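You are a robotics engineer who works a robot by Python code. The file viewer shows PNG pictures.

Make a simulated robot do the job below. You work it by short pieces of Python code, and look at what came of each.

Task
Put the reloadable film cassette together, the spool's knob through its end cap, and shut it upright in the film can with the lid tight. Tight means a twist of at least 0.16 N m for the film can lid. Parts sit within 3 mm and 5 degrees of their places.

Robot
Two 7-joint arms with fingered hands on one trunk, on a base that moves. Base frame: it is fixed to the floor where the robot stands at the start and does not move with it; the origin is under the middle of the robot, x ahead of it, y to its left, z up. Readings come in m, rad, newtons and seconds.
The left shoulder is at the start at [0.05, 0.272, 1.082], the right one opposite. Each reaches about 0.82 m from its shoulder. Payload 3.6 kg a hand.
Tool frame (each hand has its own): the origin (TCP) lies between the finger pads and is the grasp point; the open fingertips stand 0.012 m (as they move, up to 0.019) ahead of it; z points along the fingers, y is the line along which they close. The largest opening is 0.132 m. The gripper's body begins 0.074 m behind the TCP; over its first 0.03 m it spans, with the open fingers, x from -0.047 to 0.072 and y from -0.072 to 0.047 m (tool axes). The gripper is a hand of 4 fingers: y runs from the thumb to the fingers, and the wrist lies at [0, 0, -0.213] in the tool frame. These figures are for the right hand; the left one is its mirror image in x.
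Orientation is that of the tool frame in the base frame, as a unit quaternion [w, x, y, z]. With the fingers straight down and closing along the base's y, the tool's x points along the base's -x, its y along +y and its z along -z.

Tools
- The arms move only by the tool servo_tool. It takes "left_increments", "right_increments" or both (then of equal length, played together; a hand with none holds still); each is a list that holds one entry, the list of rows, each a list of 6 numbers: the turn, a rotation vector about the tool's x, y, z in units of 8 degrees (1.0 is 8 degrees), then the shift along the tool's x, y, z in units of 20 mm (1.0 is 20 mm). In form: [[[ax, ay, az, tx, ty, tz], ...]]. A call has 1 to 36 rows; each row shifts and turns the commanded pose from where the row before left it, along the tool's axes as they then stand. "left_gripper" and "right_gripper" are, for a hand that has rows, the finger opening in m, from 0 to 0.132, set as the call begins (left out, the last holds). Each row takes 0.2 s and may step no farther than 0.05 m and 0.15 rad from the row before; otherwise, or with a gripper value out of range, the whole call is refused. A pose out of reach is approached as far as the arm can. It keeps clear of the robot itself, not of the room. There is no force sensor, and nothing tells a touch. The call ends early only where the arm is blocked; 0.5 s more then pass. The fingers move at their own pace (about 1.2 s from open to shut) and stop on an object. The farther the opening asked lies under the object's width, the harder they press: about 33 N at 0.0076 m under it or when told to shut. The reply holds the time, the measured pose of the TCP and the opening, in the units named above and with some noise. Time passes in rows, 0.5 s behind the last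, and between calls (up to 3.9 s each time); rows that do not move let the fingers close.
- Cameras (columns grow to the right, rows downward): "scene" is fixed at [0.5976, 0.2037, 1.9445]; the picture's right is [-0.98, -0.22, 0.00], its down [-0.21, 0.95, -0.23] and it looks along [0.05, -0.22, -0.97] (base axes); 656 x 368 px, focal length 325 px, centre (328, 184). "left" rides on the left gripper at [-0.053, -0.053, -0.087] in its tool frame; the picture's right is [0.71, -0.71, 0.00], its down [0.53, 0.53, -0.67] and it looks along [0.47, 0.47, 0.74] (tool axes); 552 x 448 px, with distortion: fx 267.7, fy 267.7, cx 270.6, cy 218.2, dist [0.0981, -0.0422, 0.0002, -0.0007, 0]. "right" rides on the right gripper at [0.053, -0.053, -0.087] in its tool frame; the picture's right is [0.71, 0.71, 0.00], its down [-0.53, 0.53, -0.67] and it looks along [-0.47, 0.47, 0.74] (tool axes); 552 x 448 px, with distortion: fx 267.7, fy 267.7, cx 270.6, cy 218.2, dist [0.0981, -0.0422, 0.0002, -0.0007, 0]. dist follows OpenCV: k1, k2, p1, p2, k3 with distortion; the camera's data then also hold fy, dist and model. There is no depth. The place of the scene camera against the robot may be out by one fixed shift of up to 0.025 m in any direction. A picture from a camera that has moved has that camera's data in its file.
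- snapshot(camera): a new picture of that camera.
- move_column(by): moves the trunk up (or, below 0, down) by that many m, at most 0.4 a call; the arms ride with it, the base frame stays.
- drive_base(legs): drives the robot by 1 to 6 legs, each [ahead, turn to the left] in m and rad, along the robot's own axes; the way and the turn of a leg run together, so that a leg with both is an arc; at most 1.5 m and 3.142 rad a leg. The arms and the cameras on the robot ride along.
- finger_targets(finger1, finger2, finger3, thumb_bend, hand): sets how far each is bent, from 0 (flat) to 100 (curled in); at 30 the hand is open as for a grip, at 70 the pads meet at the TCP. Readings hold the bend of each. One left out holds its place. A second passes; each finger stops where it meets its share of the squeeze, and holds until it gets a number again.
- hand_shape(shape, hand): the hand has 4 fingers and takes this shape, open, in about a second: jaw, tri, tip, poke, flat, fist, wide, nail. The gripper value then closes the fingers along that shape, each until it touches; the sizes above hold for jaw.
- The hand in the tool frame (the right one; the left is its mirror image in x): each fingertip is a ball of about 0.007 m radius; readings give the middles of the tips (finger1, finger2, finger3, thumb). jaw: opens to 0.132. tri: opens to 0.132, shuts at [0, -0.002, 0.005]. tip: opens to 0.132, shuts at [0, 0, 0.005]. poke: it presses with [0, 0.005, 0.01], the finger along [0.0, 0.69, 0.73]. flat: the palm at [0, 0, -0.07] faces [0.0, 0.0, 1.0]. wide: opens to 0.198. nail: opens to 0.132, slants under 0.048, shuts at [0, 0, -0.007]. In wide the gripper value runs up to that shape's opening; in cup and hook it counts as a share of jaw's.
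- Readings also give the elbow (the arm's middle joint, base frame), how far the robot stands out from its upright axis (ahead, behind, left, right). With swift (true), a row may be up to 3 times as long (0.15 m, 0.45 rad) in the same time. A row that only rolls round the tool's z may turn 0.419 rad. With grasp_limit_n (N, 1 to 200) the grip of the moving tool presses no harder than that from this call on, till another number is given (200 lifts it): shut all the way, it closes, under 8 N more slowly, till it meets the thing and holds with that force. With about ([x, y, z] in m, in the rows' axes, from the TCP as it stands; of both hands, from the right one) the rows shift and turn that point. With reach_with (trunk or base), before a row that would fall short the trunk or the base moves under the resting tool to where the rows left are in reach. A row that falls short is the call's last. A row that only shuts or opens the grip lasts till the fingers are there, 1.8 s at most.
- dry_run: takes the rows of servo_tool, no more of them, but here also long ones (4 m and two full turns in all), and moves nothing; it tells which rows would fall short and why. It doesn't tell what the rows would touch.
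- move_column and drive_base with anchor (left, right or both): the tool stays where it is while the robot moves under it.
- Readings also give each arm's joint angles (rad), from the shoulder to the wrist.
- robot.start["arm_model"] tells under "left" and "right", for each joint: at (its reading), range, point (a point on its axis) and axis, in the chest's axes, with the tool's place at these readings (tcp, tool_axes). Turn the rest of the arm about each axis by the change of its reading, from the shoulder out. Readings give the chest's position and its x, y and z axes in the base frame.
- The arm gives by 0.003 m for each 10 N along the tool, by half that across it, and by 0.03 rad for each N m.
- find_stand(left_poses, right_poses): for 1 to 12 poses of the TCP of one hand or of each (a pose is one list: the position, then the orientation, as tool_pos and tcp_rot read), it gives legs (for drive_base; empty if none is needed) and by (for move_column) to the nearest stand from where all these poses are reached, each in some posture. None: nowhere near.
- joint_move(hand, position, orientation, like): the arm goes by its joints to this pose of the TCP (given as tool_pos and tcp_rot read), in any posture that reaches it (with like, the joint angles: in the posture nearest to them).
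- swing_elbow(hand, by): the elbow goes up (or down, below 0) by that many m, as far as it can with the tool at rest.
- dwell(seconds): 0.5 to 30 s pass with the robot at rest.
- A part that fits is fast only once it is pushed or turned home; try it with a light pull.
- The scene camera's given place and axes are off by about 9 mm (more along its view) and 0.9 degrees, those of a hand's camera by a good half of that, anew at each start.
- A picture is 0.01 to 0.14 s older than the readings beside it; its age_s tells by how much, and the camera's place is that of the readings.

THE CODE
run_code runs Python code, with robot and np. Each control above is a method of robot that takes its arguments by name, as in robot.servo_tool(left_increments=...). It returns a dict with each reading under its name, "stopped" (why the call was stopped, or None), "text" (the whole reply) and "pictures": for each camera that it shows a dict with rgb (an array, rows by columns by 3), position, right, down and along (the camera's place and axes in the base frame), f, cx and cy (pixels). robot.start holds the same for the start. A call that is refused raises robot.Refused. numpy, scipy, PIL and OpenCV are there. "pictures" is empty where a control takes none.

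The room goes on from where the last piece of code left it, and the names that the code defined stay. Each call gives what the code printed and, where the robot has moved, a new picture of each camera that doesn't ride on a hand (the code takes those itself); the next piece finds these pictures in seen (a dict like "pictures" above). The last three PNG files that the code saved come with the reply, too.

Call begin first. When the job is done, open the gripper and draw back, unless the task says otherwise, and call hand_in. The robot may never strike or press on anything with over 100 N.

Request:
begin()

```text
The code runs in /workdir/runs/start0.
t: 0.0
left_tool_pos: [0.3933, 0.3094, 1.2239]
left_tcp_rot: [0.0, 0.0, 1.0, 0.0]
left_grip_width: 0.1318
left_shape: jaw
left_bend: [30.0, 30.0, 30.0, 30.0]
left_fingertips: [[-0.0731, -0.0009, 0.0053], [0.0001, 0.0728, 0.0052], [0.0731, 0.0005, 0.0051], [0.0002, -0.0727, 0.0053]]
left_joint angles: [2.55, 1.271, -1.772, 1.407, -0.84, 2.011, -0.876]
left_elbow: [0.1812, 0.4537, 1.3005]
right_tool_pos: [0.3998, -0.1285, 1.2538]
right_tcp_rot: [0.0, 0.0, 1.0, 0.0]
right_grip_width: 0.1318
right_shape: jaw
right_bend: [30.0, 30.0, 30.0, 30.0]
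right_fingertips: [[0.0716, -0.0001, 0.0048], [-0.0004, 0.0724, 0.0051], [-0.0725, 0.0001, 0.0052], [-0.0009, -0.0726, 0.0051]]
right_joint angles: [2.512, 0.81, -1.564, 1.124, 2.382, -2.011, -0.6]
right_elbow: [0.237, -0.323, 1.3251]
trunk travel left (down, up): [-0.325, 0.351]
robot x, y, heading: [0.0005, -0.0013, 0.003]
stands out: [0.479, 0.25, 0.53, 0.397]
chest position: [0.0175, -0.0002, 1.0476]
chest axes: [[0.9969, -0.0001, -0.0787], [0.0001, 1.0, 0.0], [0.0787, 0.0, 0.9969]]
at 0 s; pictures: scene
```

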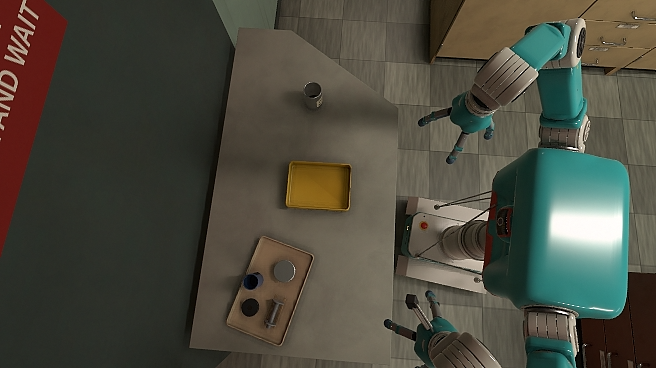

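```python
import numpy as np, cv2
from PIL import Image
print(robot.start.keys())
print({k:(v if k!='rgb' else v.shape) for k,v in robot.start['pictures']['scene'].items()})
print(robot.start['arm_model'])
im=robot.start['pictures']['scene']['rgb']
Image.fromarray(im[220:360,200:340]).resize((980,980),Image.LANCZOS).save('a.png')
Image.fromarray(im[40:240,240:400]).resize((800,1000),Image.LANCZOS).save('b.png')
l=robot.snapshot(camera='left'); r=robot.snapshot(camera='right')
print(l['text'])
Image.fromarray(np.hstack([l['pictures']['left']['rgb'],r['pictures']['right']['rgb']])).save('c.png')
print({k:(v if k!='rgb' else v.shape) for k,v in l['pictures']['left'].items()})
```

```text
dict_keys(['stopped', 'text', 't', 'left_tool_pos', 'left_tcp_rot', 'left_grip_width', 'left_shape', 'left_bend', 'left_fingertips', 'left_joint angles', 'left_elbow', 'right_tool_pos', 'right_tcp_rot', 'right_grip_width', 'right_shape', 'right_bend', 'right_fingertips', 'right_joint angles', 'right_elbow', 'trunk travel left (down, up)', 'robot x, y, heading', 'stands out', 'chest position', 'chest axes', 'pictures', 'arm_model'])
{'position': array([0.5976, 0.2037, 1.9445]), 'right': array([-0.9755, -0.2202,  0.    ]), 'down': array([-0.2143,  0.9493, -0.23  ]), 'along': array([ 0.0506, -0.2243, -0.9732]), 'f': 325.4, 'cx': 328.0, 'cy': 184.0, 'age_s': 0.095, 'rgb': (368, 656, 3)}
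{'left': {'at': [2.55045, 1.2706, -1.77221, 1.40691, -0.83985, 2.01114, -0.87633], 'range': [[-1.15192, 2.96706], [-0.40143, 2.56563], [-2.56563, 2.56563], [0.03491, 2.51327], [-2.86234, 2.86234], [-2.00713, 2.00713], [-3.00197, 3.00197]], 'point': [[0.019, 0.2146, 0.0015], [0.0302, 0.2717, 0.0366], [0.0596, 0.3325, 0.1014], [0.1462, 0.4542, 0.2634], [0.2131, 0.4228, 0.3258], [0.3422, 0.3095, 0.4197], [0.3466, 0.3095, 0.3649]], 'axis': [[0.0002, -0.9553, -0.2955], [-0.8308, -0.1647, 0.5317], [-0.3142, -0.6497, -0.6922], [0.722, 0.3099, -0.6186], [-0.6594, 0.5788, -0.4797], [0.6379, 0.7685, 0.0503], [-0.0788, 0.0001, 0.9969]], 'slides': [False, False, False, False, False, False, False], 'tcp': [0.359, 0.3094, 0.2075], 'tool_axes': [[-0.9969, -0.0002, -0.0788], [-0.0002, 1.0, -0.0001], [0.0788, -0.0001, -0.9969]]}, 'right': {'at': [2.51205, 0.81018, -1.56312, 1.12329, 2.38203, -2.01132, -0.60004], 'range': [[-1.15192, 2.96706], [-0.40143, 2.56563], [-2.56563, 2.56563], [0.03491, 2.51327], [-2.86234, 2.86234], [-2.00713, 2.00713], [-3.00197, 3.00197]], 'point': [[0.019, -0.2146, 0.0014], [0.0308, -0.2719, 0.0362], [0.0789, -0.2961, 0.1128], [0.1991, -0.3247, 0.2952], [0.2529, -0.2747, 0.3581], [0.346, -0.1286, 0.4493], [0.3504, -0.1285, 0.3944]], 'axis': [[-0.0002, -0.9553, 0.2955], [0.8087, -0.174, -0.5619], [0.5132, -0.2582, 0.8186], [-0.8109, 0.1667, 0.5609], [0.4756, 0.7463, 0.4658], [0.8228, -0.5647, 0.0646], [0.0786, 0.0006, -0.9969]], 'slides': [False, False, False, False, False, False, False], 'tcp': [0.3628, -0.1284, 0.237], 'tool_axes': [[-0.9969, 0.0, -0.0786], [0.0, 1.0, 0.0006], [0.0786, 0.0006, -0.9969]]}}
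taken
{'position': array([0.4448, 0.2567, 1.3108]), 'right': array([-0.7067, -0.7075,  0.0012]), 'down': array([-0.5263,  0.5269,  0.6674]), 'along': array([-0.4728,  0.471 , -0.7447]), 'f': 267.7, 'cx': 270.6, 'cy': 218.2, 'fy': 267.7, 'dist': array([ 0.0981, -0.0422,  0.0002, -0.0007,  0.    ]), 'model': 'radial', 'age_s': 0.088, 'rgb': (448, 552, 3)}
at 0 s; pictures: a.png, b.png, c.png
```

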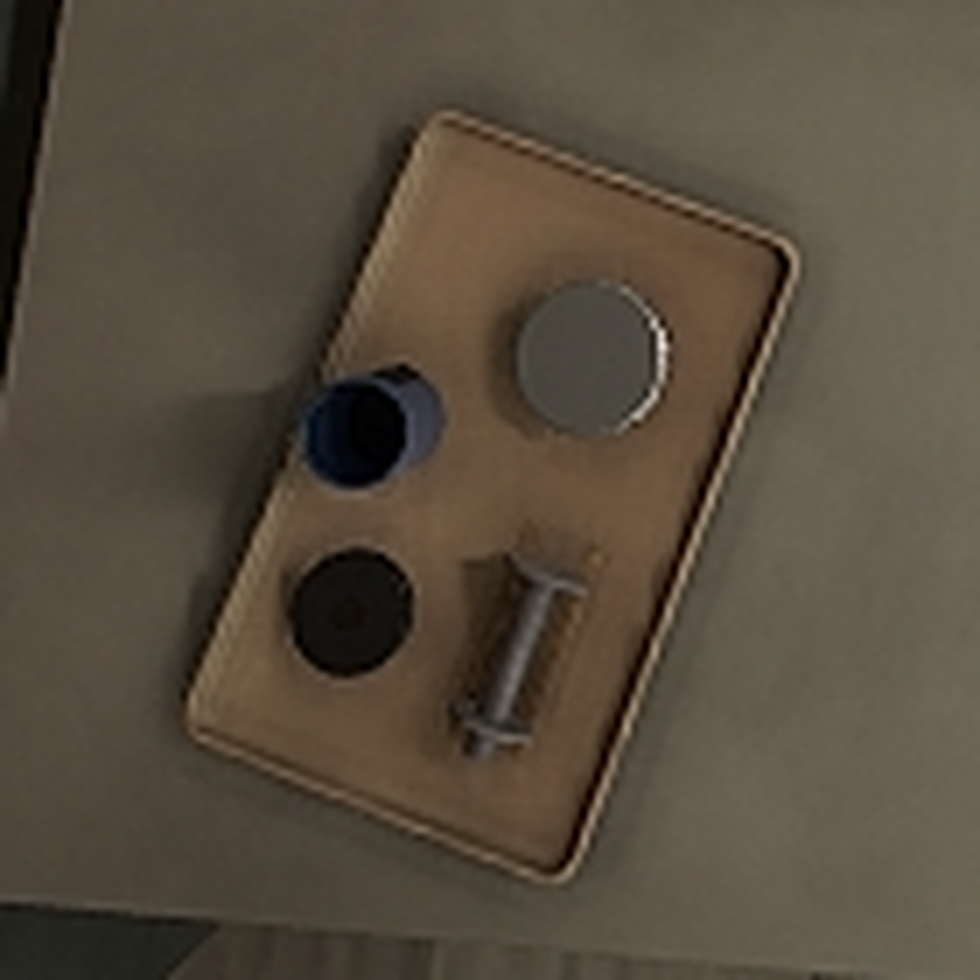

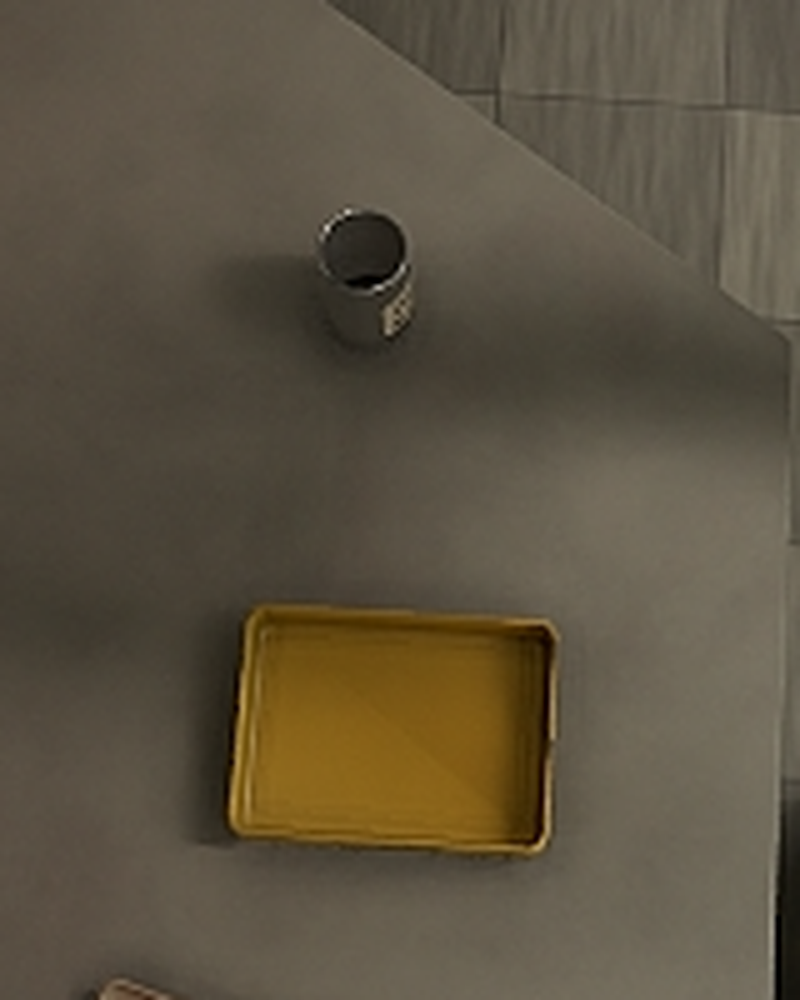

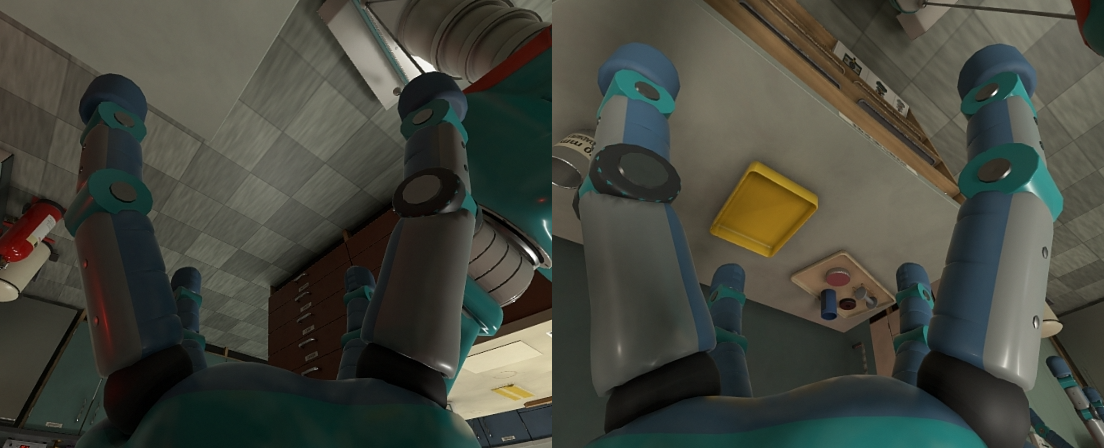

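```python
import time
from scipy.spatial.transform import Rotation as Rot
def q2R(q): return Rot.from_quat([q[1],q[2],q[3],q[0]]).as_matrix()
def R2q(R):
    q=Rot.from_matrix(R).as_quat(); return [q[3],q[0],q[1],q[2]]
def camR(p):
    M=np.array([p['right'],p['down'],p['along']]).T
    u,s,vt=np.linalg.svd(M); return u@vt
def KD(p):
    K=np.array([[p['f'],0,p['cx']],[0,p.get('fy',p['f']),p['cy']],[0,0,1.]])
    return K,np.array(p.get('dist',np.zeros(5)),float)
def ray(p,uv):
    K,D=KD(p)
    n=cv2.undistortPoints(np.array([[uv]],float),K,D).ravel()
    d=camR(p)@np.array([n[0],n[1],1]); return np.array(p['position']),d/np.linalg.norm(d)
def onz(p,uv,z):
    o,d=ray(p,uv); return o+d*(z-o[2])/d[2]
def proj(p,X):
    K,D=KD(p); X=np.atleast_2d(X).astype(float)
    c=(X-np.array(p['position']))@camR(p)
    return cv2.projectPoints(c.reshape(-1,1,3),np.zeros(3),np.zeros(3),K,D)[0].reshape(-1,2)
def tri(obs):
    A=np.zeros((3,3));b=np.zeros(3)
    for p,uv in obs:
        o,d=ray(p,uv);M=np.eye(3)-np.outer(d,d);A+=M;b+=M@o
    X=np.linalg.solve(A,b)
    return X,[np.round(proj(p,X)[0]-uv,1) for p,uv in obs]
np.set_printoptions(precision=4,suppress=True,linewidth=160)
S0=robot.start['pictures']['scene']; R0=r['pictures']['right']
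print(tri([(S0,(287.5,207.5)),(R0,(771-552,257))]))
print(tri([(S0,(350,210)),(R0,(818-552,199))]))
print(tri([(S0,(351,164.5)),(R0,(754-552,162))]))
print(tri([(S0,(289.5,161.5)),(R0,(710-552,232))]))
print(tri([(S0,(284.5,271.5)),(R0,(838-552,276))]))
Image.fromarray(R0['rgb'][230:350,220:360]).resize((1120,960),Image.LANCZOS).save('a.png')
```

```text
(array([0.7573, 0.072 , 0.9498]), [array([-0.5, -1. ]), array([ 1.6, -0.2])])
(array([0.5683, 0.0357, 0.943 ]), [array([-0.9, -1.2]), array([ 2.4, -0.3])])
(array([ 0.5897, -0.1008,  0.9507]), [array([0.5, 1. ]), array([-2.3,  0.1])])
(array([ 0.7839, -0.068 ,  0.951 ]), [array([0.3, 0.7]), array([-1.4,  0.1])])
(array([0.7234, 0.2602, 0.9225]), [array([-1. , -1.3]), array([ 1.9, -0.2])])
at 0 s; pictures: a.png
```

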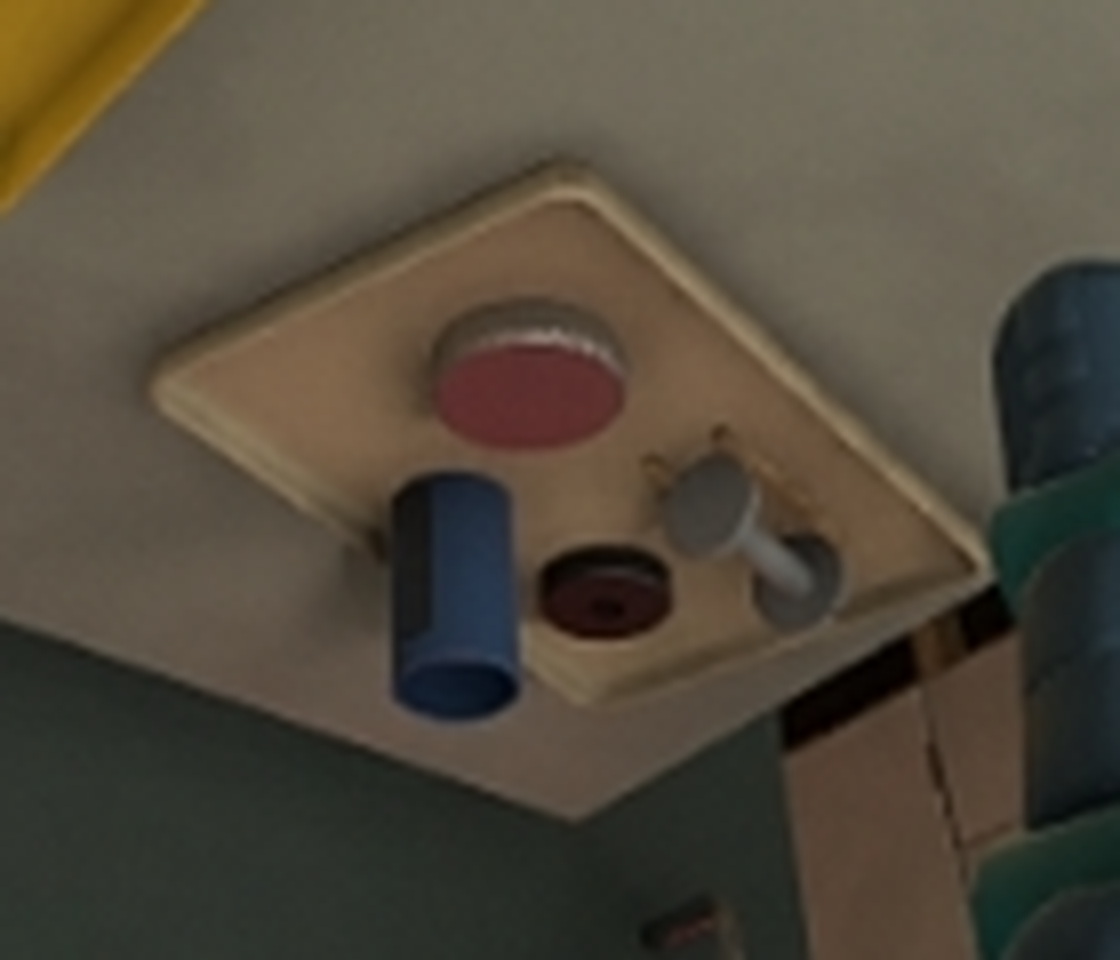

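```python
for n,uv,z in [('edge1',(398,108),.9),('edge2',(390,360),.9),('far1',(240,29),.9),('far2',(190,347),.9),('c',(294,30),.9),('lid',(284.5,271.5),.92),('shelltop',(250.5,282),.99),('shellbot',(256,278.5),.905),('cap',(250,307.5),.92),('spoolA',(278,303),.925),('spoolB',(270.5,324),.925),('knob',(268,327.5),.925),('cantop',(312.5,90),1.0),('canbot',(314,102),.9),
 ('tray1',(263,236),.915),('tray2',(314,255),.915),('tray3',(281,346),.915),('tray4',(226,323),.915)]:
    print(n,onz(S0,uv,z))
print(tri([(S0,(250.5,282)),(R0,(220+457/8,230+683/8))]))
print(tri([(S0,(250,307.5)),(R0,(220+605/8,230+603/8))]))
print(tri([(S0,(284.5,271.5)),(R0,(220+530/8,230+395/8))]))
print(tri([(S0,(312.5,90)),(R0,(8,172))]))
Image.fromarray(R0['rgb'][110:210,0:100]).resize((800,800),Image.LANCZOS).save('a.png')
Image.fromarray(S0['rgb']).resize((1312,736),Image.LANCZOS).save('b.png')
```

```text
edge1 [ 0.4736 -0.3568  0.9   ]
edge2 [0.3586 0.4389 0.9   ]
far1 [ 1.1013 -0.5425  0.9   ]
far2 [0.9402 0.5344 0.9   ]
c [ 0.9045 -0.5825  0.9   ]
lid [0.7197 0.2635 0.92  ]
shelltop [0.7976 0.3081 0.99  ]
shellbot [0.8017 0.3037 0.905 ]
cap [0.7938 0.386  0.92  ]
spoolA [0.7154 0.3548 0.925 ]
spoolB [0.722  0.4158 0.925 ]
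knob [0.7266 0.4266 0.925 ]
cantop [ 0.7632 -0.3047  1.    ]
canbot [ 0.7649 -0.3145  0.9   ]
tray1 [0.8129 0.1745 0.915 ]
tray2 [0.6437 0.1959 0.915 ]
tray3 [0.6779 0.4688 0.915 ]
tray4 [0.8521 0.4441 0.915 ]
(array([0.8026, 0.3062, 0.982 ]), [array([-0.9, -1.3]), array([ 1.7, -0.2])])
(array([0.7975, 0.3818, 0.9245]), [array([-1.2, -1.5]), array([ 1.9, -0.2])])
(array([0.7222, 0.2594, 0.9338]), [array([-1.1, -1.4]), array([ 2. , -0.2])])
(array([ 0.76  , -0.2926,  1.0074]), [array([0. , 2.4]), array([-7.5, -0.8])])
at 0 s; pictures: a.png, b.png
```

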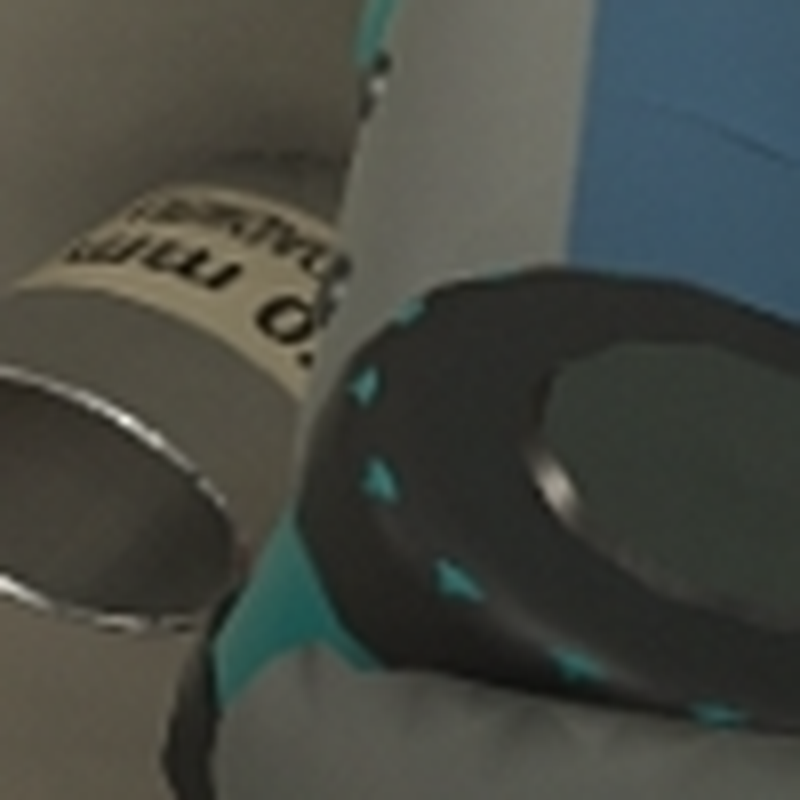

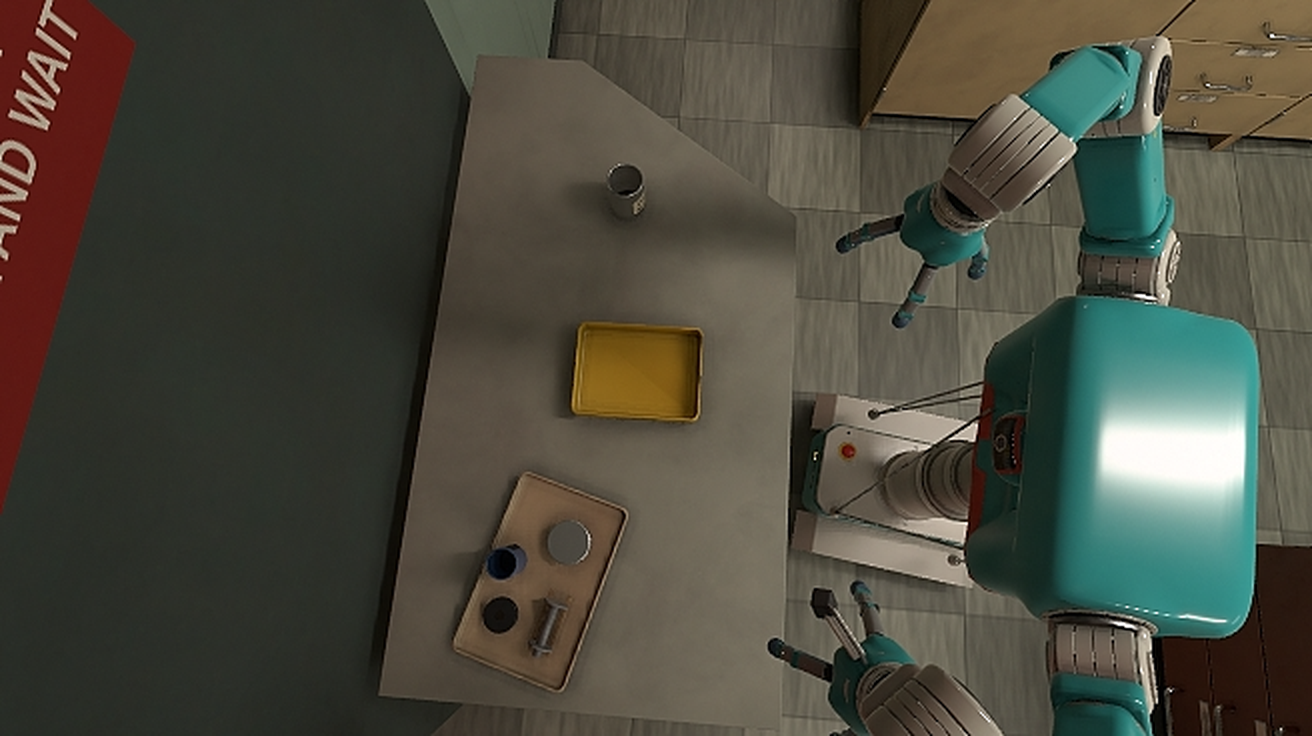

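```python
qd=[0,0,1,0]
print(onz(S0,(405,200),0.2),onz(S0,(397,274),0.2),onz(S0,(402,240),0.35))
res=robot.find_stand(left_poses=[[0.8,0.305,1.1]+qd,[0.8,0.385,0.92]+qd,[0.72,0.385,0.92]+qd,[0.72,0.26,0.92]+qd])
print(res)
res=robot.find_stand(right_poses=[[0.76,-0.3,1.15]+qd,[0.76,-0.3,1.0]+qd])
print(res)
res=robot.find_stand(left_poses=[[0.8,0.305,1.1]+qd,[0.8,0.385,0.92]+qd],right_poses=[[0.76,-0.3,1.15]+qd,[0.76,-0.3,1.0]+qd])
print(res)
print(robot.dry_run(left_increments=[[[0,0,0,-15,0,0],[0,0,0,0,0,8]]]))
```

```text
[ 0.2596 -0.2034  0.2   ] [0.235  0.1895 0.2   ] [0.27   0.0289 0.35  ]
{'stopped': None, 'text': 'legs: [[0.0, 1.107], [0.1677, 0.0], [0.0, -2.154]]\nby: 0.1', 'legs': [[0.0, 1.107], [0.1677, 0.0], [0.0, -2.154]], 'by': 0.1, 'pictures': {}}
{'stopped': None, 'text': 'legs: [[0.0, -0.785], [0.1061, 0.0], [0.0, 1.833]]\nby: 0.1', 'legs': [[0.0, -0.785], [0.1061, 0.0], [0.0, 1.833]], 'by': 0.1, 'pictures': {}}
{'stopped': None, 'text': 'legs: None\nby: None', 'legs': None, 'by': None, 'pictures': {}}
{'stopped': None, 'text': 'left hand would fall short: row 1, 2 (row 1: joint 6 at its end (1 is at the shoulder); short by 0.164 m and 0.0 rad; no clear posture reaches the last pose from here; it does with the base 0.1 m ahead and 0.0 to the left and the trunk moved by 0.15; it does with the tool turned by [0.0, -0.524, 0.0] rad about the base axes; with reach_with the robot looks for a place from which the rows are in reach)\nleft fingertips at the last pose, as now bent (base frame): [[0.764, 0.309, 1.061], [0.691, 0.382, 1.061], [0.618, 0.309, 1.061], [0.691, 0.236, 1.061]]', 'left hand would fall short': 'row 1, 2 (row 1: joint 6 at its end (1 is at the shoulder); short by 0.164 m and 0.0 rad; no clear posture reaches the last pose from here; it does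 with the base 0.1 m ahead and 0.0 to the left and the trunk moved by 0.15; it does with the tool turned by [0.0, -0.524, 0.0] rad about the base axes; with reach_with the robot looks for a place from which the rows are in reach)', 'left fingertips at the last pose, as now bent (base frame)': [[0.764, 0.309, 1.061], [0.691, 0.382, 1.061], [0.618, 0.309, 1.061], [0.691, 0.236, 1.061]], 'pictures': {}}
at 0 s; pictures: scene
```

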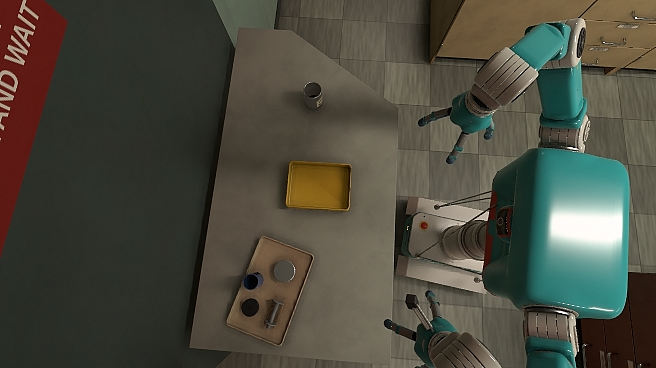

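```python
ST=dict(robot.start)
def upd(r):
    for k,v in r.items():
        if k not in('pictures','text'): ST[k]=v
    if r.get('stopped'): print('STOPPED:',r['stopped'])
    for k in r:
        if 'short' in k: print(k,':',r[k])
    return r
def pose(h): return np.array(ST[h+'_tool_pos'],float),q2R(ST[h+'_tcp_rot'])
RD=q2R([0,0,1,0])
def Rz(a): return Rot.from_euler('z',a,degrees=True).as_matrix()
def Rax(ax,a): ax=np.array(ax,float); return Rot.from_rotvec(ax/np.linalg.norm(ax)*np.radians(a)).as_matrix()
def rows_between(p0,R0,p1,R1,step=0.03,astep=0.12,n=None):
    rv=Rot.from_matrix(R0.T@R1).as_rotvec()
    if n is None: n=int(max(1,np.ceil(np.linalg.norm(p1-p0)/step),np.ceil(np.linalg.norm(rv)/astep)))
    rows=[];R=R0.copy()
    for i in range(n):
        d=R.T@((p1-p0)/n)
        rows.append(list(np.degrees(rv/n)/8)+list(d/0.02))
        R=R@Rot.from_rotvec(rv/n).as_matrix()
    return [[float(x) for x in r_] for r_ in rows]
AM=robot.start['arm_model']
def fk_chest(h,q):
    m=AM[h];R=np.eye(3);t=np.zeros(3);pts=[]
    for i in range(7):
        a=np.array(m['axis'][i]);a=a/np.linalg.norm(a);p=np.array(m['point'][i])
        pts.append(R@p+t)
        Ri=Rot.from_rotvec(a*(q[i]-m['at'][i])).as_matrix()
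        t=R@(p-Ri@p)+t;R=R@Ri
    return R@np.array(m['tcp'])+t,R@np.array(m['tool_axes']).T,pts
def chest(): return np.array(ST['chest position']),np.array(ST['chest axes']).T
def fk(h,q,ch=None):
    c,C=ch or chest();p,R,pts=fk_chest(h,q)
    return C@p+c,C@R,[C@x+c for x in pts]
for h in('left','right'): print(fk(h,ST[h+'_joint angles']))
def show(h):
    p,R=pose(h);print(h,'p',p,'z',R[:,2],'y',R[:,1],'w',ST[h+'_grip_width'],'q',np.array(ST[h+'_joint angles']))
p,R=pose('right')
rows=rows_between(p,R,np.array([0.25,-0.42,1.12]),Rz(-20)@RD)
print(len(rows));print(robot.dry_run(right_increments=[rows])['text'])
```

```text
(array([0.3918, 0.3093, 1.2261]), array([[-1.    , -0.0007,  0.    ],
       [-0.0007,  1.    , -0.0004],
       [-0.    , -0.0004, -1.    ]]), [array([0.0366, 0.2144, 1.0476]), array([0.0505, 0.2715, 1.0817]), array([0.0849, 0.3323, 1.144 ]), array([0.184 , 0.4541, 1.2986]), array([0.2557, 0.4227, 1.3555]), array([0.3918, 0.3095, 1.439 ]), array([0.3918, 0.3094, 1.384 ])])
(array([ 0.3979, -0.1286,  1.255 ]), array([[-1.    ,  0.0003, -0.0003],
       [ 0.0003,  1.    , -0.0003],
       [ 0.0003, -0.0003, -1.    ]]), [array([ 0.0365, -0.2148,  1.0475]), array([ 0.051 , -0.2721,  1.0813]), array([ 0.105 , -0.2963,  1.1538]), array([ 0.2392, -0.3249,  1.3262]), array([ 0.2978, -0.2748,  1.3846]), array([ 0.3979, -0.1286,  1.468 ]), array([ 0.398 , -0.1286,  1.4129])])
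12
right hand would fall short: row 11, 12 (row 11: joint 1, 6 at its end (1 is at the shoulder); short by 0.007 m and 0.0 rad; another posture of the arm reaches the last pose; with reach_with the robot looks for a place from which the rows are in reach)
right fingertips at the last pose, as now bent (base frame): [[0.18, -0.395, 1.117], [0.272, -0.352, 1.117], [0.315, -0.444, 1.117], [0.223, -0.488, 1.117]]
at 0 s; pictures: scene
```

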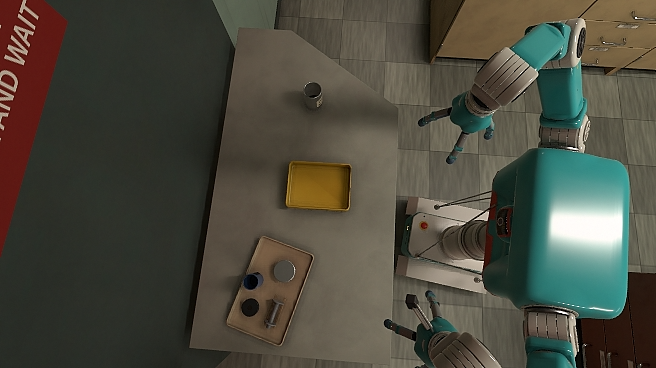

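```python
def move(h,p1,R1=None,step=0.03,astep=0.12,n=None,grip=None,check=True,pad=0,**kw):
    p0,R0=pose(h)
    if R1 is None: R1=R0
    rows=rows_between(p0,R0,np.array(p1,float),R1,step,astep,n)+[[0.]*6]*pad
    if check:
        d=robot.dry_run(**{h+'_increments':[rows[:36]]})
        if 'would fall short' in d['text']:
            print('NOT MOVED:',d['text']);return None
    for i in range(0,len(rows),36):
        a={h+'_increments':[rows[i:i+36]]}
        if grip is not None: a[h+'_gripper']=grip
        r=upd(robot.servo_tool(**a,**kw))
        if r.get('stopped'): break
    p,R=pose(h)
    print(h,'at',p,'err mm',np.round((p-p1)*1000,1),'deg',np.round(np.degrees(Rot.from_matrix(R@R1.T).as_rotvec()),2),'w',ST[h+'_grip_width'])
    return r
PICS={}
def snap(cam,name=None):
    r=robot.snapshot(camera=cam);p=dict(r['pictures'][cam])
    if cam!='scene': p['tp'],p['tR']=pose(cam);p['tips']=np.array(ST[cam+'_fingertips'])
    p['cam']=cam
    if name: PICS[name]=p
    return p
def save(p,fn='a.png',box=None,s=2,gain=1.0):
    im=p['rgb'] if isinstance(p,dict) else p
    if box is not None: im=im[box[1]:box[3],box[0]:box[2]]
    if gain!=1: im=(255*(im/255.)**(1/gain)).astype(np.uint8)
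    Image.fromarray(im).resize((int(im.shape[1]*s),int(im.shape[0]*s)),Image.LANCZOS).save(fn)
r=move('right',[0.29,-0.36,1.03],Rz(-10)@RD)
if r: print(r['text']);print(r['pictures'].keys())
save(snap('right','r1'))
```

```text
right at [ 0.2888 -0.3597  1.0303] err mm [-1.2  0.3  0.3] deg [-0.12 -0.1   0.24] w 0.1318
t: 3.6
left_tool_pos: [0.3914, 0.3084, 1.2231]
left_tcp_rot: [-0.001, 0.0, 1.0, 0.0]
left_grip_width: 0.1318
left_shape: jaw
left_bend: [30.0, 30.0, 30.0, 30.0]
left_fingertips: [[-0.0731, -0.0009, 0.0053], [0.0001, 0.0728, 0.0052], [0.0731, 0.0005, 0.0051], [0.0002, -0.0727, 0.0053]]
left_joint angles: [2.55, 1.271, -1.773, 1.41, -0.84, 2.009, -0.874]
left_elbow: [0.1812, 0.4537, 1.3005]
right_tool_pos: [0.2888, -0.3597, 1.0303]
right_tcp_rot: [0.001, 0.085, 0.996, -0.001]
right_grip_width: 0.1318
right_shape: jaw
right_bend: [30.0, 30.0, 30.0, 30.0]
right_fingertips: [[0.0716, -0.0001, 0.0048], [-0.0004, 0.0724, 0.0051], [-0.0725, 0.0001, 0.0052], [-0.0009, -0.0726, 0.0051]]
right_joint angles: [2.269, 1.848, -1.667, 2.299, 2.145, -1.716, -0.504]
right_elbow: [0.0928, -0.5692, 1.1851]
right joints allow a turn about the tool's z of: [3.491, -2.443]
trunk travel left (down, up): [-0.325, 0.351]
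robot x, y, heading: [0.0005, -0.0013, 0.003]
stands out: [0.473, 0.25, 0.53, 0.638]
chest position: [0.0173, -0.0002, 1.0476]
chest axes: [[0.9969, 0.0, -0.0785], [0.0, 1.0, 0.0], [0.0785, 0.0, 0.9969]]
dict_keys([])
at 4 s; pictures: scene, a.png
```

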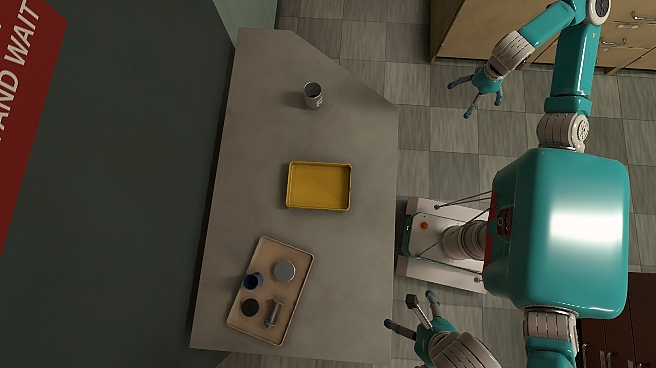

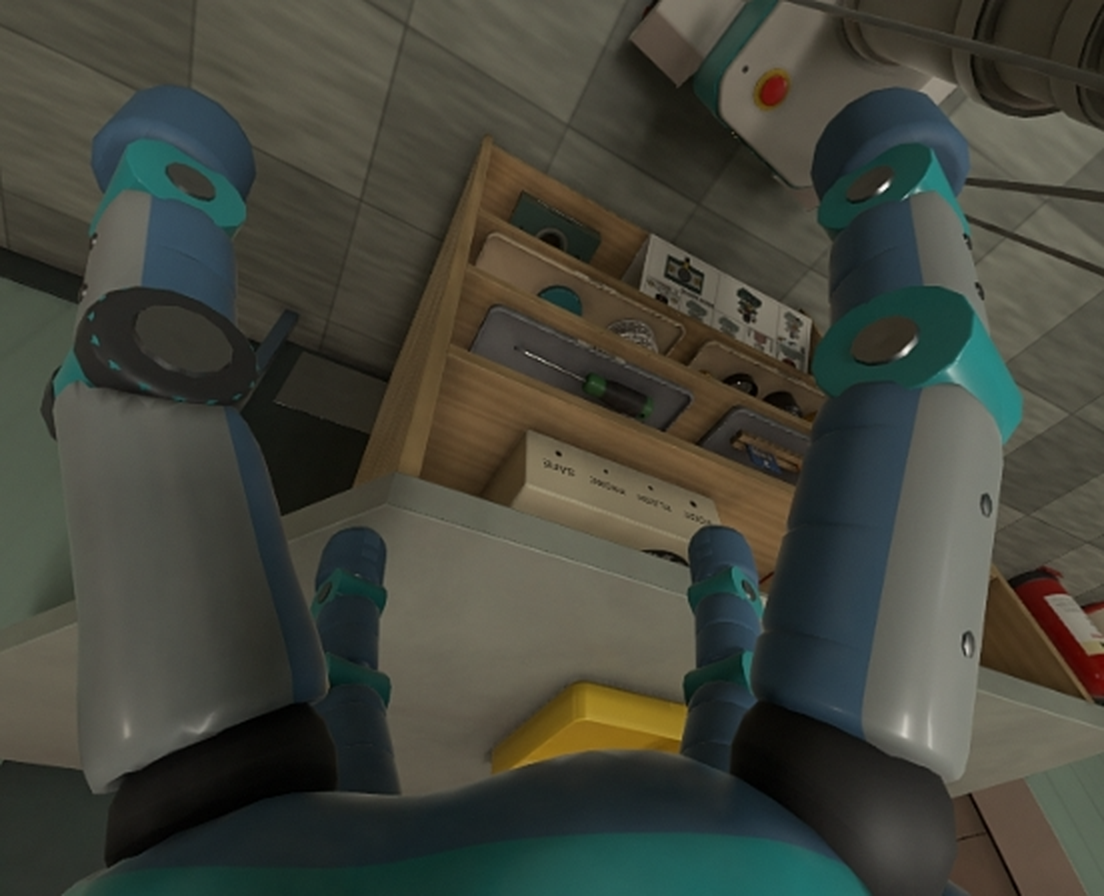

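```python
P=PICS['r1']
for n,uv,z in [('shelf corner',(487/2,137/2),0),('shelf front',(650/2,233/2),0.0),('shelf front',(650/2,233/2),0.05),('shelf2',(450/2,347/2),0.55),('base c',(630/2,40/2),0.1),('base c2',(683/2,86/2),0.1),('base c2',(683/2,86/2),0.2),('base nose',(695/2,85/2),0.3),('tablecorner',(388/2,503/2),0.9),('tableedge',(690/2,590/2),0.9)]:
    print(n,onz(P,uv,z))
print(tri([(P,(771/2,88/2)),(S0,(424,226))]))
print(tri([(P,(683/2,86/2)),(S0,(406,214))]))
print(tri([(P,(630/2,40/2)),(S0,(408,197))]))
print(tri([(P,(388/2,503/2)),(S0,(398,108))]))
save(R0,'b.png',box=(130,0,450,160),s=3.5)
print(onz(R0,(893-552,52),0.0),onz(R0,(925-552,105),0.0))
```

```text
shelf corner [ 0.5037 -0.3318  0.    ]
shelf front [0.4578 0.0335 0.    ]
shelf front [0.4475 0.014  0.05  ]
shelf2 [ 0.5898 -0.2855  0.55  ]
base c [ 0.2467 -0.228   0.1   ]
base c2 [ 0.2416 -0.1213  0.1   ]
base c2 [ 0.2402 -0.1489  0.2   ]
base nose [ 0.2296 -0.1648  0.3   ]
tablecorner [ 0.4875 -0.3337  0.9   ]
tableedge [ 0.4481 -0.1142  0.9   ]
(array([ 0.1687, -0.0747,  0.2868]), [array([ 3.7, -2.3]), array([-1.6, -0.9])])
(array([ 0.2375, -0.1373,  0.1637]), [array([ 1.2, -0.7]), array([-0.6, -0.4])])
(array([ 0.2418, -0.2358,  0.1577]), [array([ 1.5, -0.9]), array([-0.6, -0.5])])
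(array([ 0.473 , -0.3426,  0.9165]), [array([-5. ,  1.2]), array([0.5, 1.6])])
[0.3187 0.2168 0.    ] [0.3356 0.5065 0.    ]
at 4 s; pictures: b.png
```

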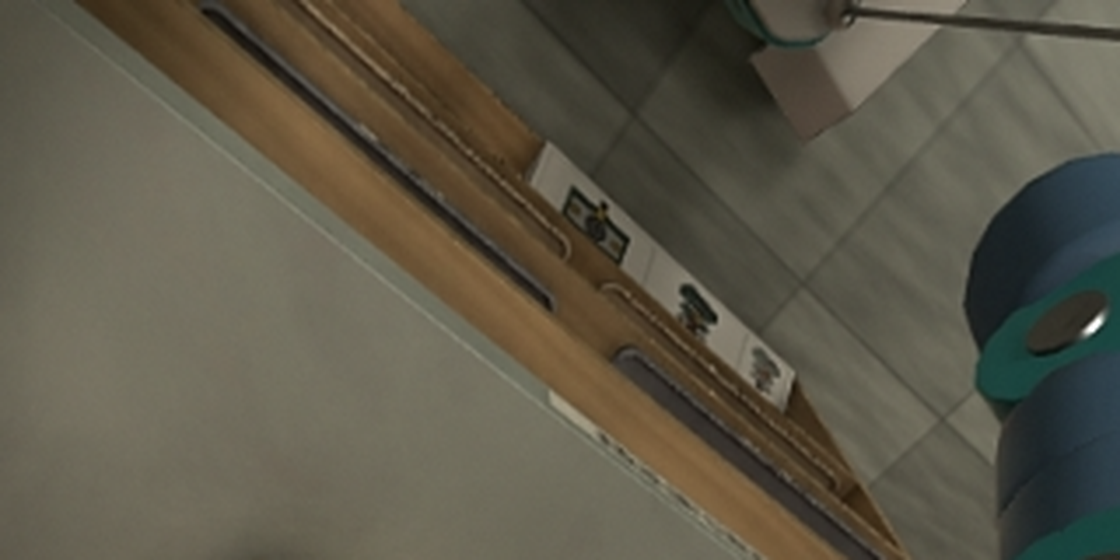

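```python
r=move('right',[0.32,-0.25,1.18],RD)
CH={}
def rec():
    c,C=chest();print(ST['trunk travel left (down, up)'],c,np.degrees(np.arcsin(C[0,2])),'shoulder',C@np.array([0.0302,0.2717,0.0366])+c,ST['stands out'],ST['left_tool_pos'],ST['right_tool_pos'])
rec()
upd(robot.move_column(by=0.1));rec()
upd(robot.move_column(by=0.1));rec()
upd(robot.move_column(by=-0.28));rec()
upd(robot.move_column(by=0.18));rec()
```

```text
right at [ 0.3192 -0.2529  1.18  ] err mm [-0.8 -2.9  0. ] deg [-0.11  0.46 -0.23] w 0.1318
[-0.325, 0.351] [ 0.0175 -0.0003  1.0474] 4.513845610847713 shoulder [0.0505 0.2714 1.0815] [0.473, 0.25, 0.53, 0.548] [0.3916, 0.3083, 1.223] [0.3192, -0.2529, 1.18]
[-0.425, 0.251] [ 0.0075 -0.      1.1494] 1.6847386806039315 shoulder [0.0388 0.2717 1.1851] [0.474, 0.25, 0.526, 0.542] [0.3924, 0.309, 1.3241] [0.3211, -0.252, 1.2816]
[-0.525, 0.151] [ 0.0017 -0.0001  1.2471] 0.4354521163204035 shoulder [0.0322 0.2716 1.2835] [0.474, 0.25, 0.523, 0.54] [0.393, 0.3091, 1.4238] [0.3211, -0.251, 1.3809]
[-0.245, 0.431] [0.0291 0.     0.9698] 8.094141432341392 shoulder [0.0642 0.2717 1.0018] [0.473, 0.252, 0.537, 0.548] [0.3932, 0.3098, 1.1455] [0.3198, -0.2498, 1.1021]
[-0.425, 0.251] [ 0.0075 -0.0003  1.1472] 1.7019349240636248 shoulder [0.0388 0.2714 1.1829] [0.473, 0.252, 0.526, 0.542] [0.3934, 0.3102, 1.323] [0.3198, -0.2505, 1.2811]
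at 16 s; pictures: scene
```

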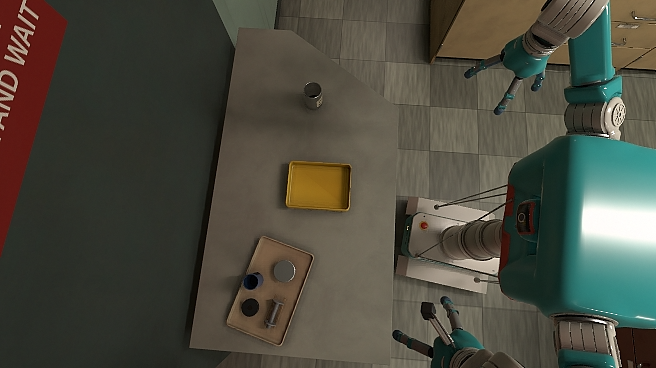

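```python
for uv in [(432,62),(520,66),(607,74),(580,275),(656,275)]:
    print(uv,onz(S0,uv,0),onz(S0,uv,0.8))
L0=l['pictures']['left']
for uv in [(270,288),(350,232),(60,235),(20,290),(100,350),(210,145)]:
    print(uv,onz(L0,uv,0),onz(L0,uv,0.9))
save(snap('left','l1'),'a.png');save(snap('right','r2'),'b.png')
```

```text
(432, 62) [ 0.2012 -1.2227  0.    ] [ 0.3643 -0.6358  0.8   ]
(520, 66) [-0.3797 -1.3228  0.    ] [ 0.0224 -0.6947  0.8   ]
(607, 74) [-0.9514 -1.3903  0.    ] [-0.3141 -0.7345  0.8   ]
(580, 275) [-0.8357 -0.0388  0.    ] [-0.246  0.061  0.8  ]
(656, 275) [-1.2627 -0.1352  0.    ] [-0.4973  0.0043  0.8   ]
(270, 288) [-0.948   1.6528  0.    ] [0.0083 0.6942 0.9   ]
(350, 232) [-0.8613  0.7914  0.    ] [0.0355 0.4243 0.9   ]
(60, 235) [0.4972 2.1811 0.    ] [0.4612 0.8598 0.9   ]
(20, 290) [0.4914 3.0615 0.    ] [0.4594 1.1357 0.9   ]
(100, 350) [-0.4371  3.7571  0.    ] [0.1684 1.3537 0.9   ]
(210, 145) [0.2005 0.9463 0.    ] [0.3682 0.4728 0.9   ]
at 16 s; pictures: a.png, b.png
```

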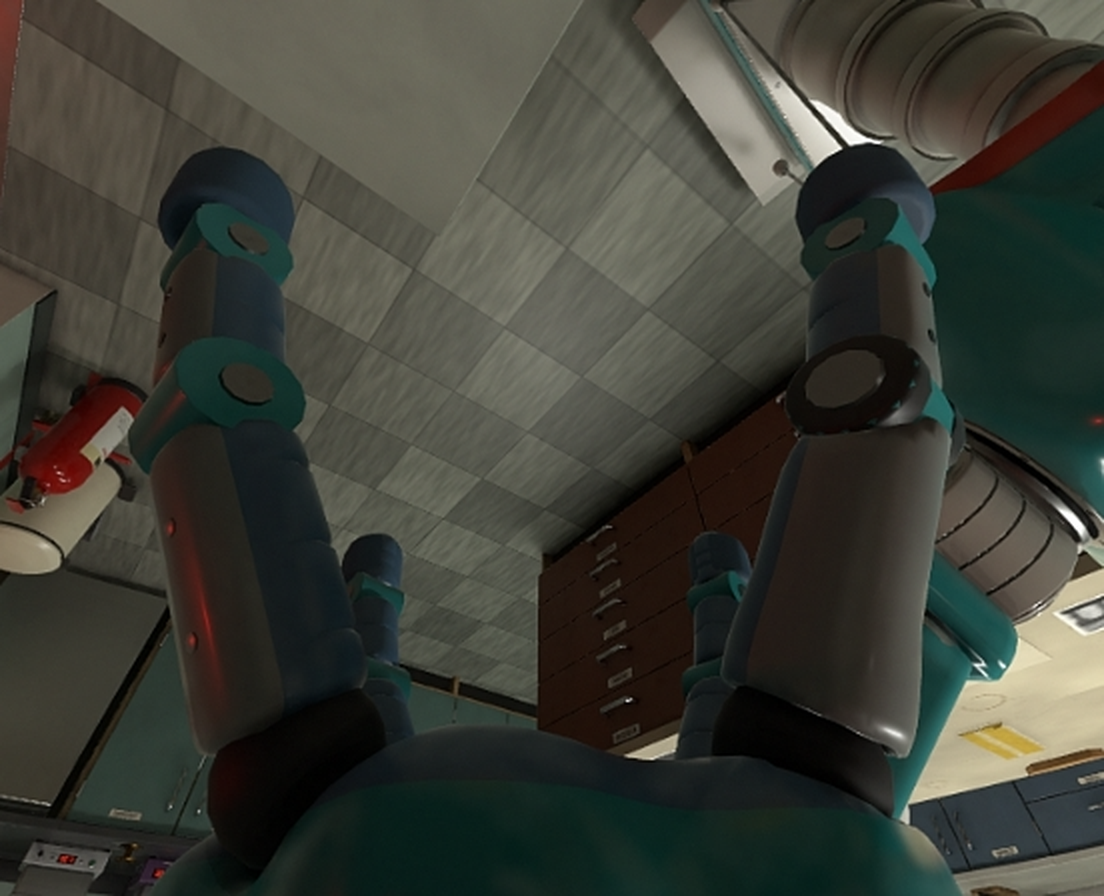

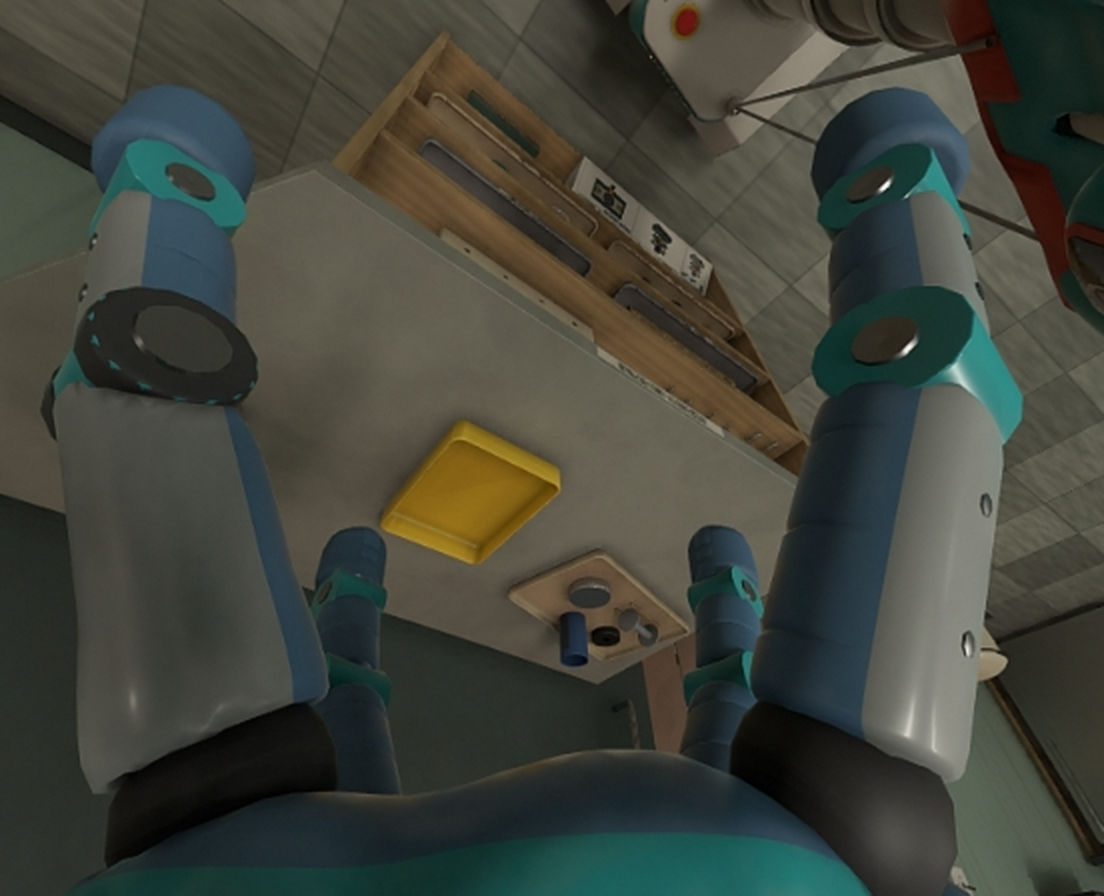

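```python
TH=np.radians(8.5);U=np.array([np.cos(TH),np.sin(TH),0]);V=np.array([-np.sin(TH),np.cos(TH),0])
def uv_(X): return np.array([X@U,X@V,X[2]])
def xy_(u,v,z=0): return u*U+v*V+np.array([0,0,z])
P=PICS['r2']
for uv in [(445,33),(580,157),(712,290),(805,440)]:
    print(uv,uv_(onz(P,np.array(uv)/2,0)),uv_(onz(P,np.array(uv)/2,0.04)))
for uv in [(322,168),(798,482)]:
    print(uv,uv_(onz(P,np.array(uv)/2,0.905)))
def wrap(a): return (a+np.pi)%(2*np.pi)-np.pi
def legs_to(x,y,hd,back=False):
    x0,y0,h0=ST['robot x, y, heading'];d=np.hypot(x-x0,y-y0);a=np.arctan2(y-y0,x-x0)
    if back: a=wrap(a+np.pi);d=-d
    return [[0,float(wrap(a-h0))],[float(d),0],[0,float(wrap(hd-a))]]
t=xy_(0.065,0.06)
legs=legs_to(t[0],t[1],TH-np.radians(62));print(legs)
r=upd(robot.drive_base(legs=legs));print(r['text'])
```

```text
(445, 33) [ 0.452  -0.4055  0.    ] [ 0.4452 -0.4035  0.04  ]
(580, 157) [ 0.4621 -0.0484  0.    ] [ 0.4551 -0.0569  0.04  ]
(712, 290) [0.5047 0.4501 0.    ] [0.4964 0.4271 0.04  ]
(805, 440) [0.697  1.1245 0.    ] [0.683  1.0818 0.04  ]
(322, 168) [ 0.4303 -0.3972  0.905 ]
(798, 482) [0.4303 0.2111 0.905 ]
[[0, 0.9042771582210349], [0.08916719575446239, 0], [0, -1.841028308038001]]
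t: 24.7
left_tool_pos: [0.5718, -0.027, 1.3244]
left_tcp_rot: [-0.002, 0.44, 0.898, 0.001]
left_grip_width: 0.1318
left_shape: jaw
left_bend: [30.0, 30.0, 30.0, 30.0]
left_fingertips: [[-0.0731, -0.0009, 0.0053], [0.0001, 0.0728, 0.0052], [0.0731, 0.0005, 0.0051], [0.0002, -0.0727, 0.0053]]
left_joint angles: [2.457, 1.234, -1.737, 1.363, -0.857, 2.016, -0.894]
left_elbow: [0.5539, 0.2247, 1.3974]
right_tool_pos: [0.0848, -0.3108, 1.2814]
right_tcp_rot: [0.001, 0.443, 0.897, 0.001]
right_grip_width: 0.1318
right_shape: jaw
right_bend: [30.0, 30.0, 30.0, 30.0]
right_fingertips: [[0.0716, -0.0001, 0.0048], [-0.0004, 0.0724, 0.0051], [-0.0725, 0.0001, 0.0052], [-0.0009, -0.0726, 0.0051]]
right_joint angles: [2.145, 1.3, -1.171, 1.789, 2.332, -2.012, -0.386]
right_elbow: [-0.1669, -0.3565, 1.3546]
trunk travel left (down, up): [-0.425, 0.251]
robot x, y, heading: [0.0878, 0.0946, -0.916]
stands out: [0.473, 0.261, 0.524, 0.543]
chest position: [0.0914, 0.0896, 1.148]
chest axes: [[0.6114, -0.7908, -0.029], [0.7912, 0.6116, 0.0002], [0.0176, -0.023, 0.9996]]
at 25 s; pictures: scene
```

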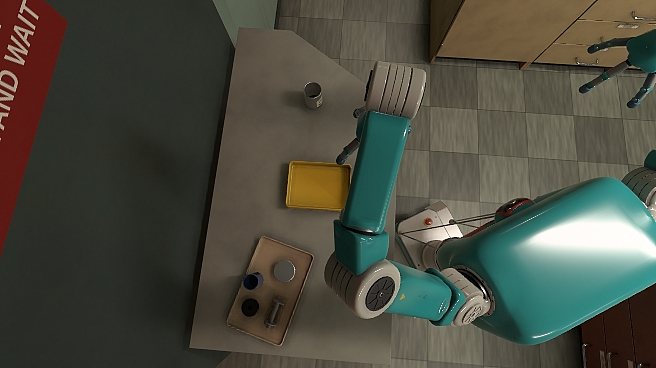

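```python
def viewL(target,az,back=0.11,z=1.07):
    a=np.radians(az)
    return np.array([target[0]-back*np.cos(a),target[1]-back*np.sin(a),z]),Rz(az-135)@RD
T=np.array([0.76,0.34])
p1,R1=viewL(T,70)
move('left',[0.66,0.15,1.2],R1);show('left')
move('left',p1,R1);show('left')
save(snap('left','v70'),'a.png')
```

```text
left at [0.6609 0.15   1.201 ] err mm [0.9 0.  1. ] deg [-0.1   0.06 -0.09] w 0.1318
left p [0.6609 0.15   1.201 ] z [-0.0011 -0.0017 -1.    ] y [ 0.907   0.4212 -0.0017] w 0.1318 q [ 2.393  1.901 -1.812  1.826 -1.117  2.005 -1.367]
left at [0.7231 0.2394 1.0711] err mm [0.7 2.8 1.1] deg [-0.06 -0.1   0.07] w 0.1318
left p [0.7231 0.2394 1.0711] z [ 0.0017 -0.0011 -1.    ] y [0.9058 0.4237 0.0011] w 0.1318 q [ 2.224  2.199 -1.983  1.862 -1.396  1.791 -1.724]
at 29 s; pictures: scene, a.png
```

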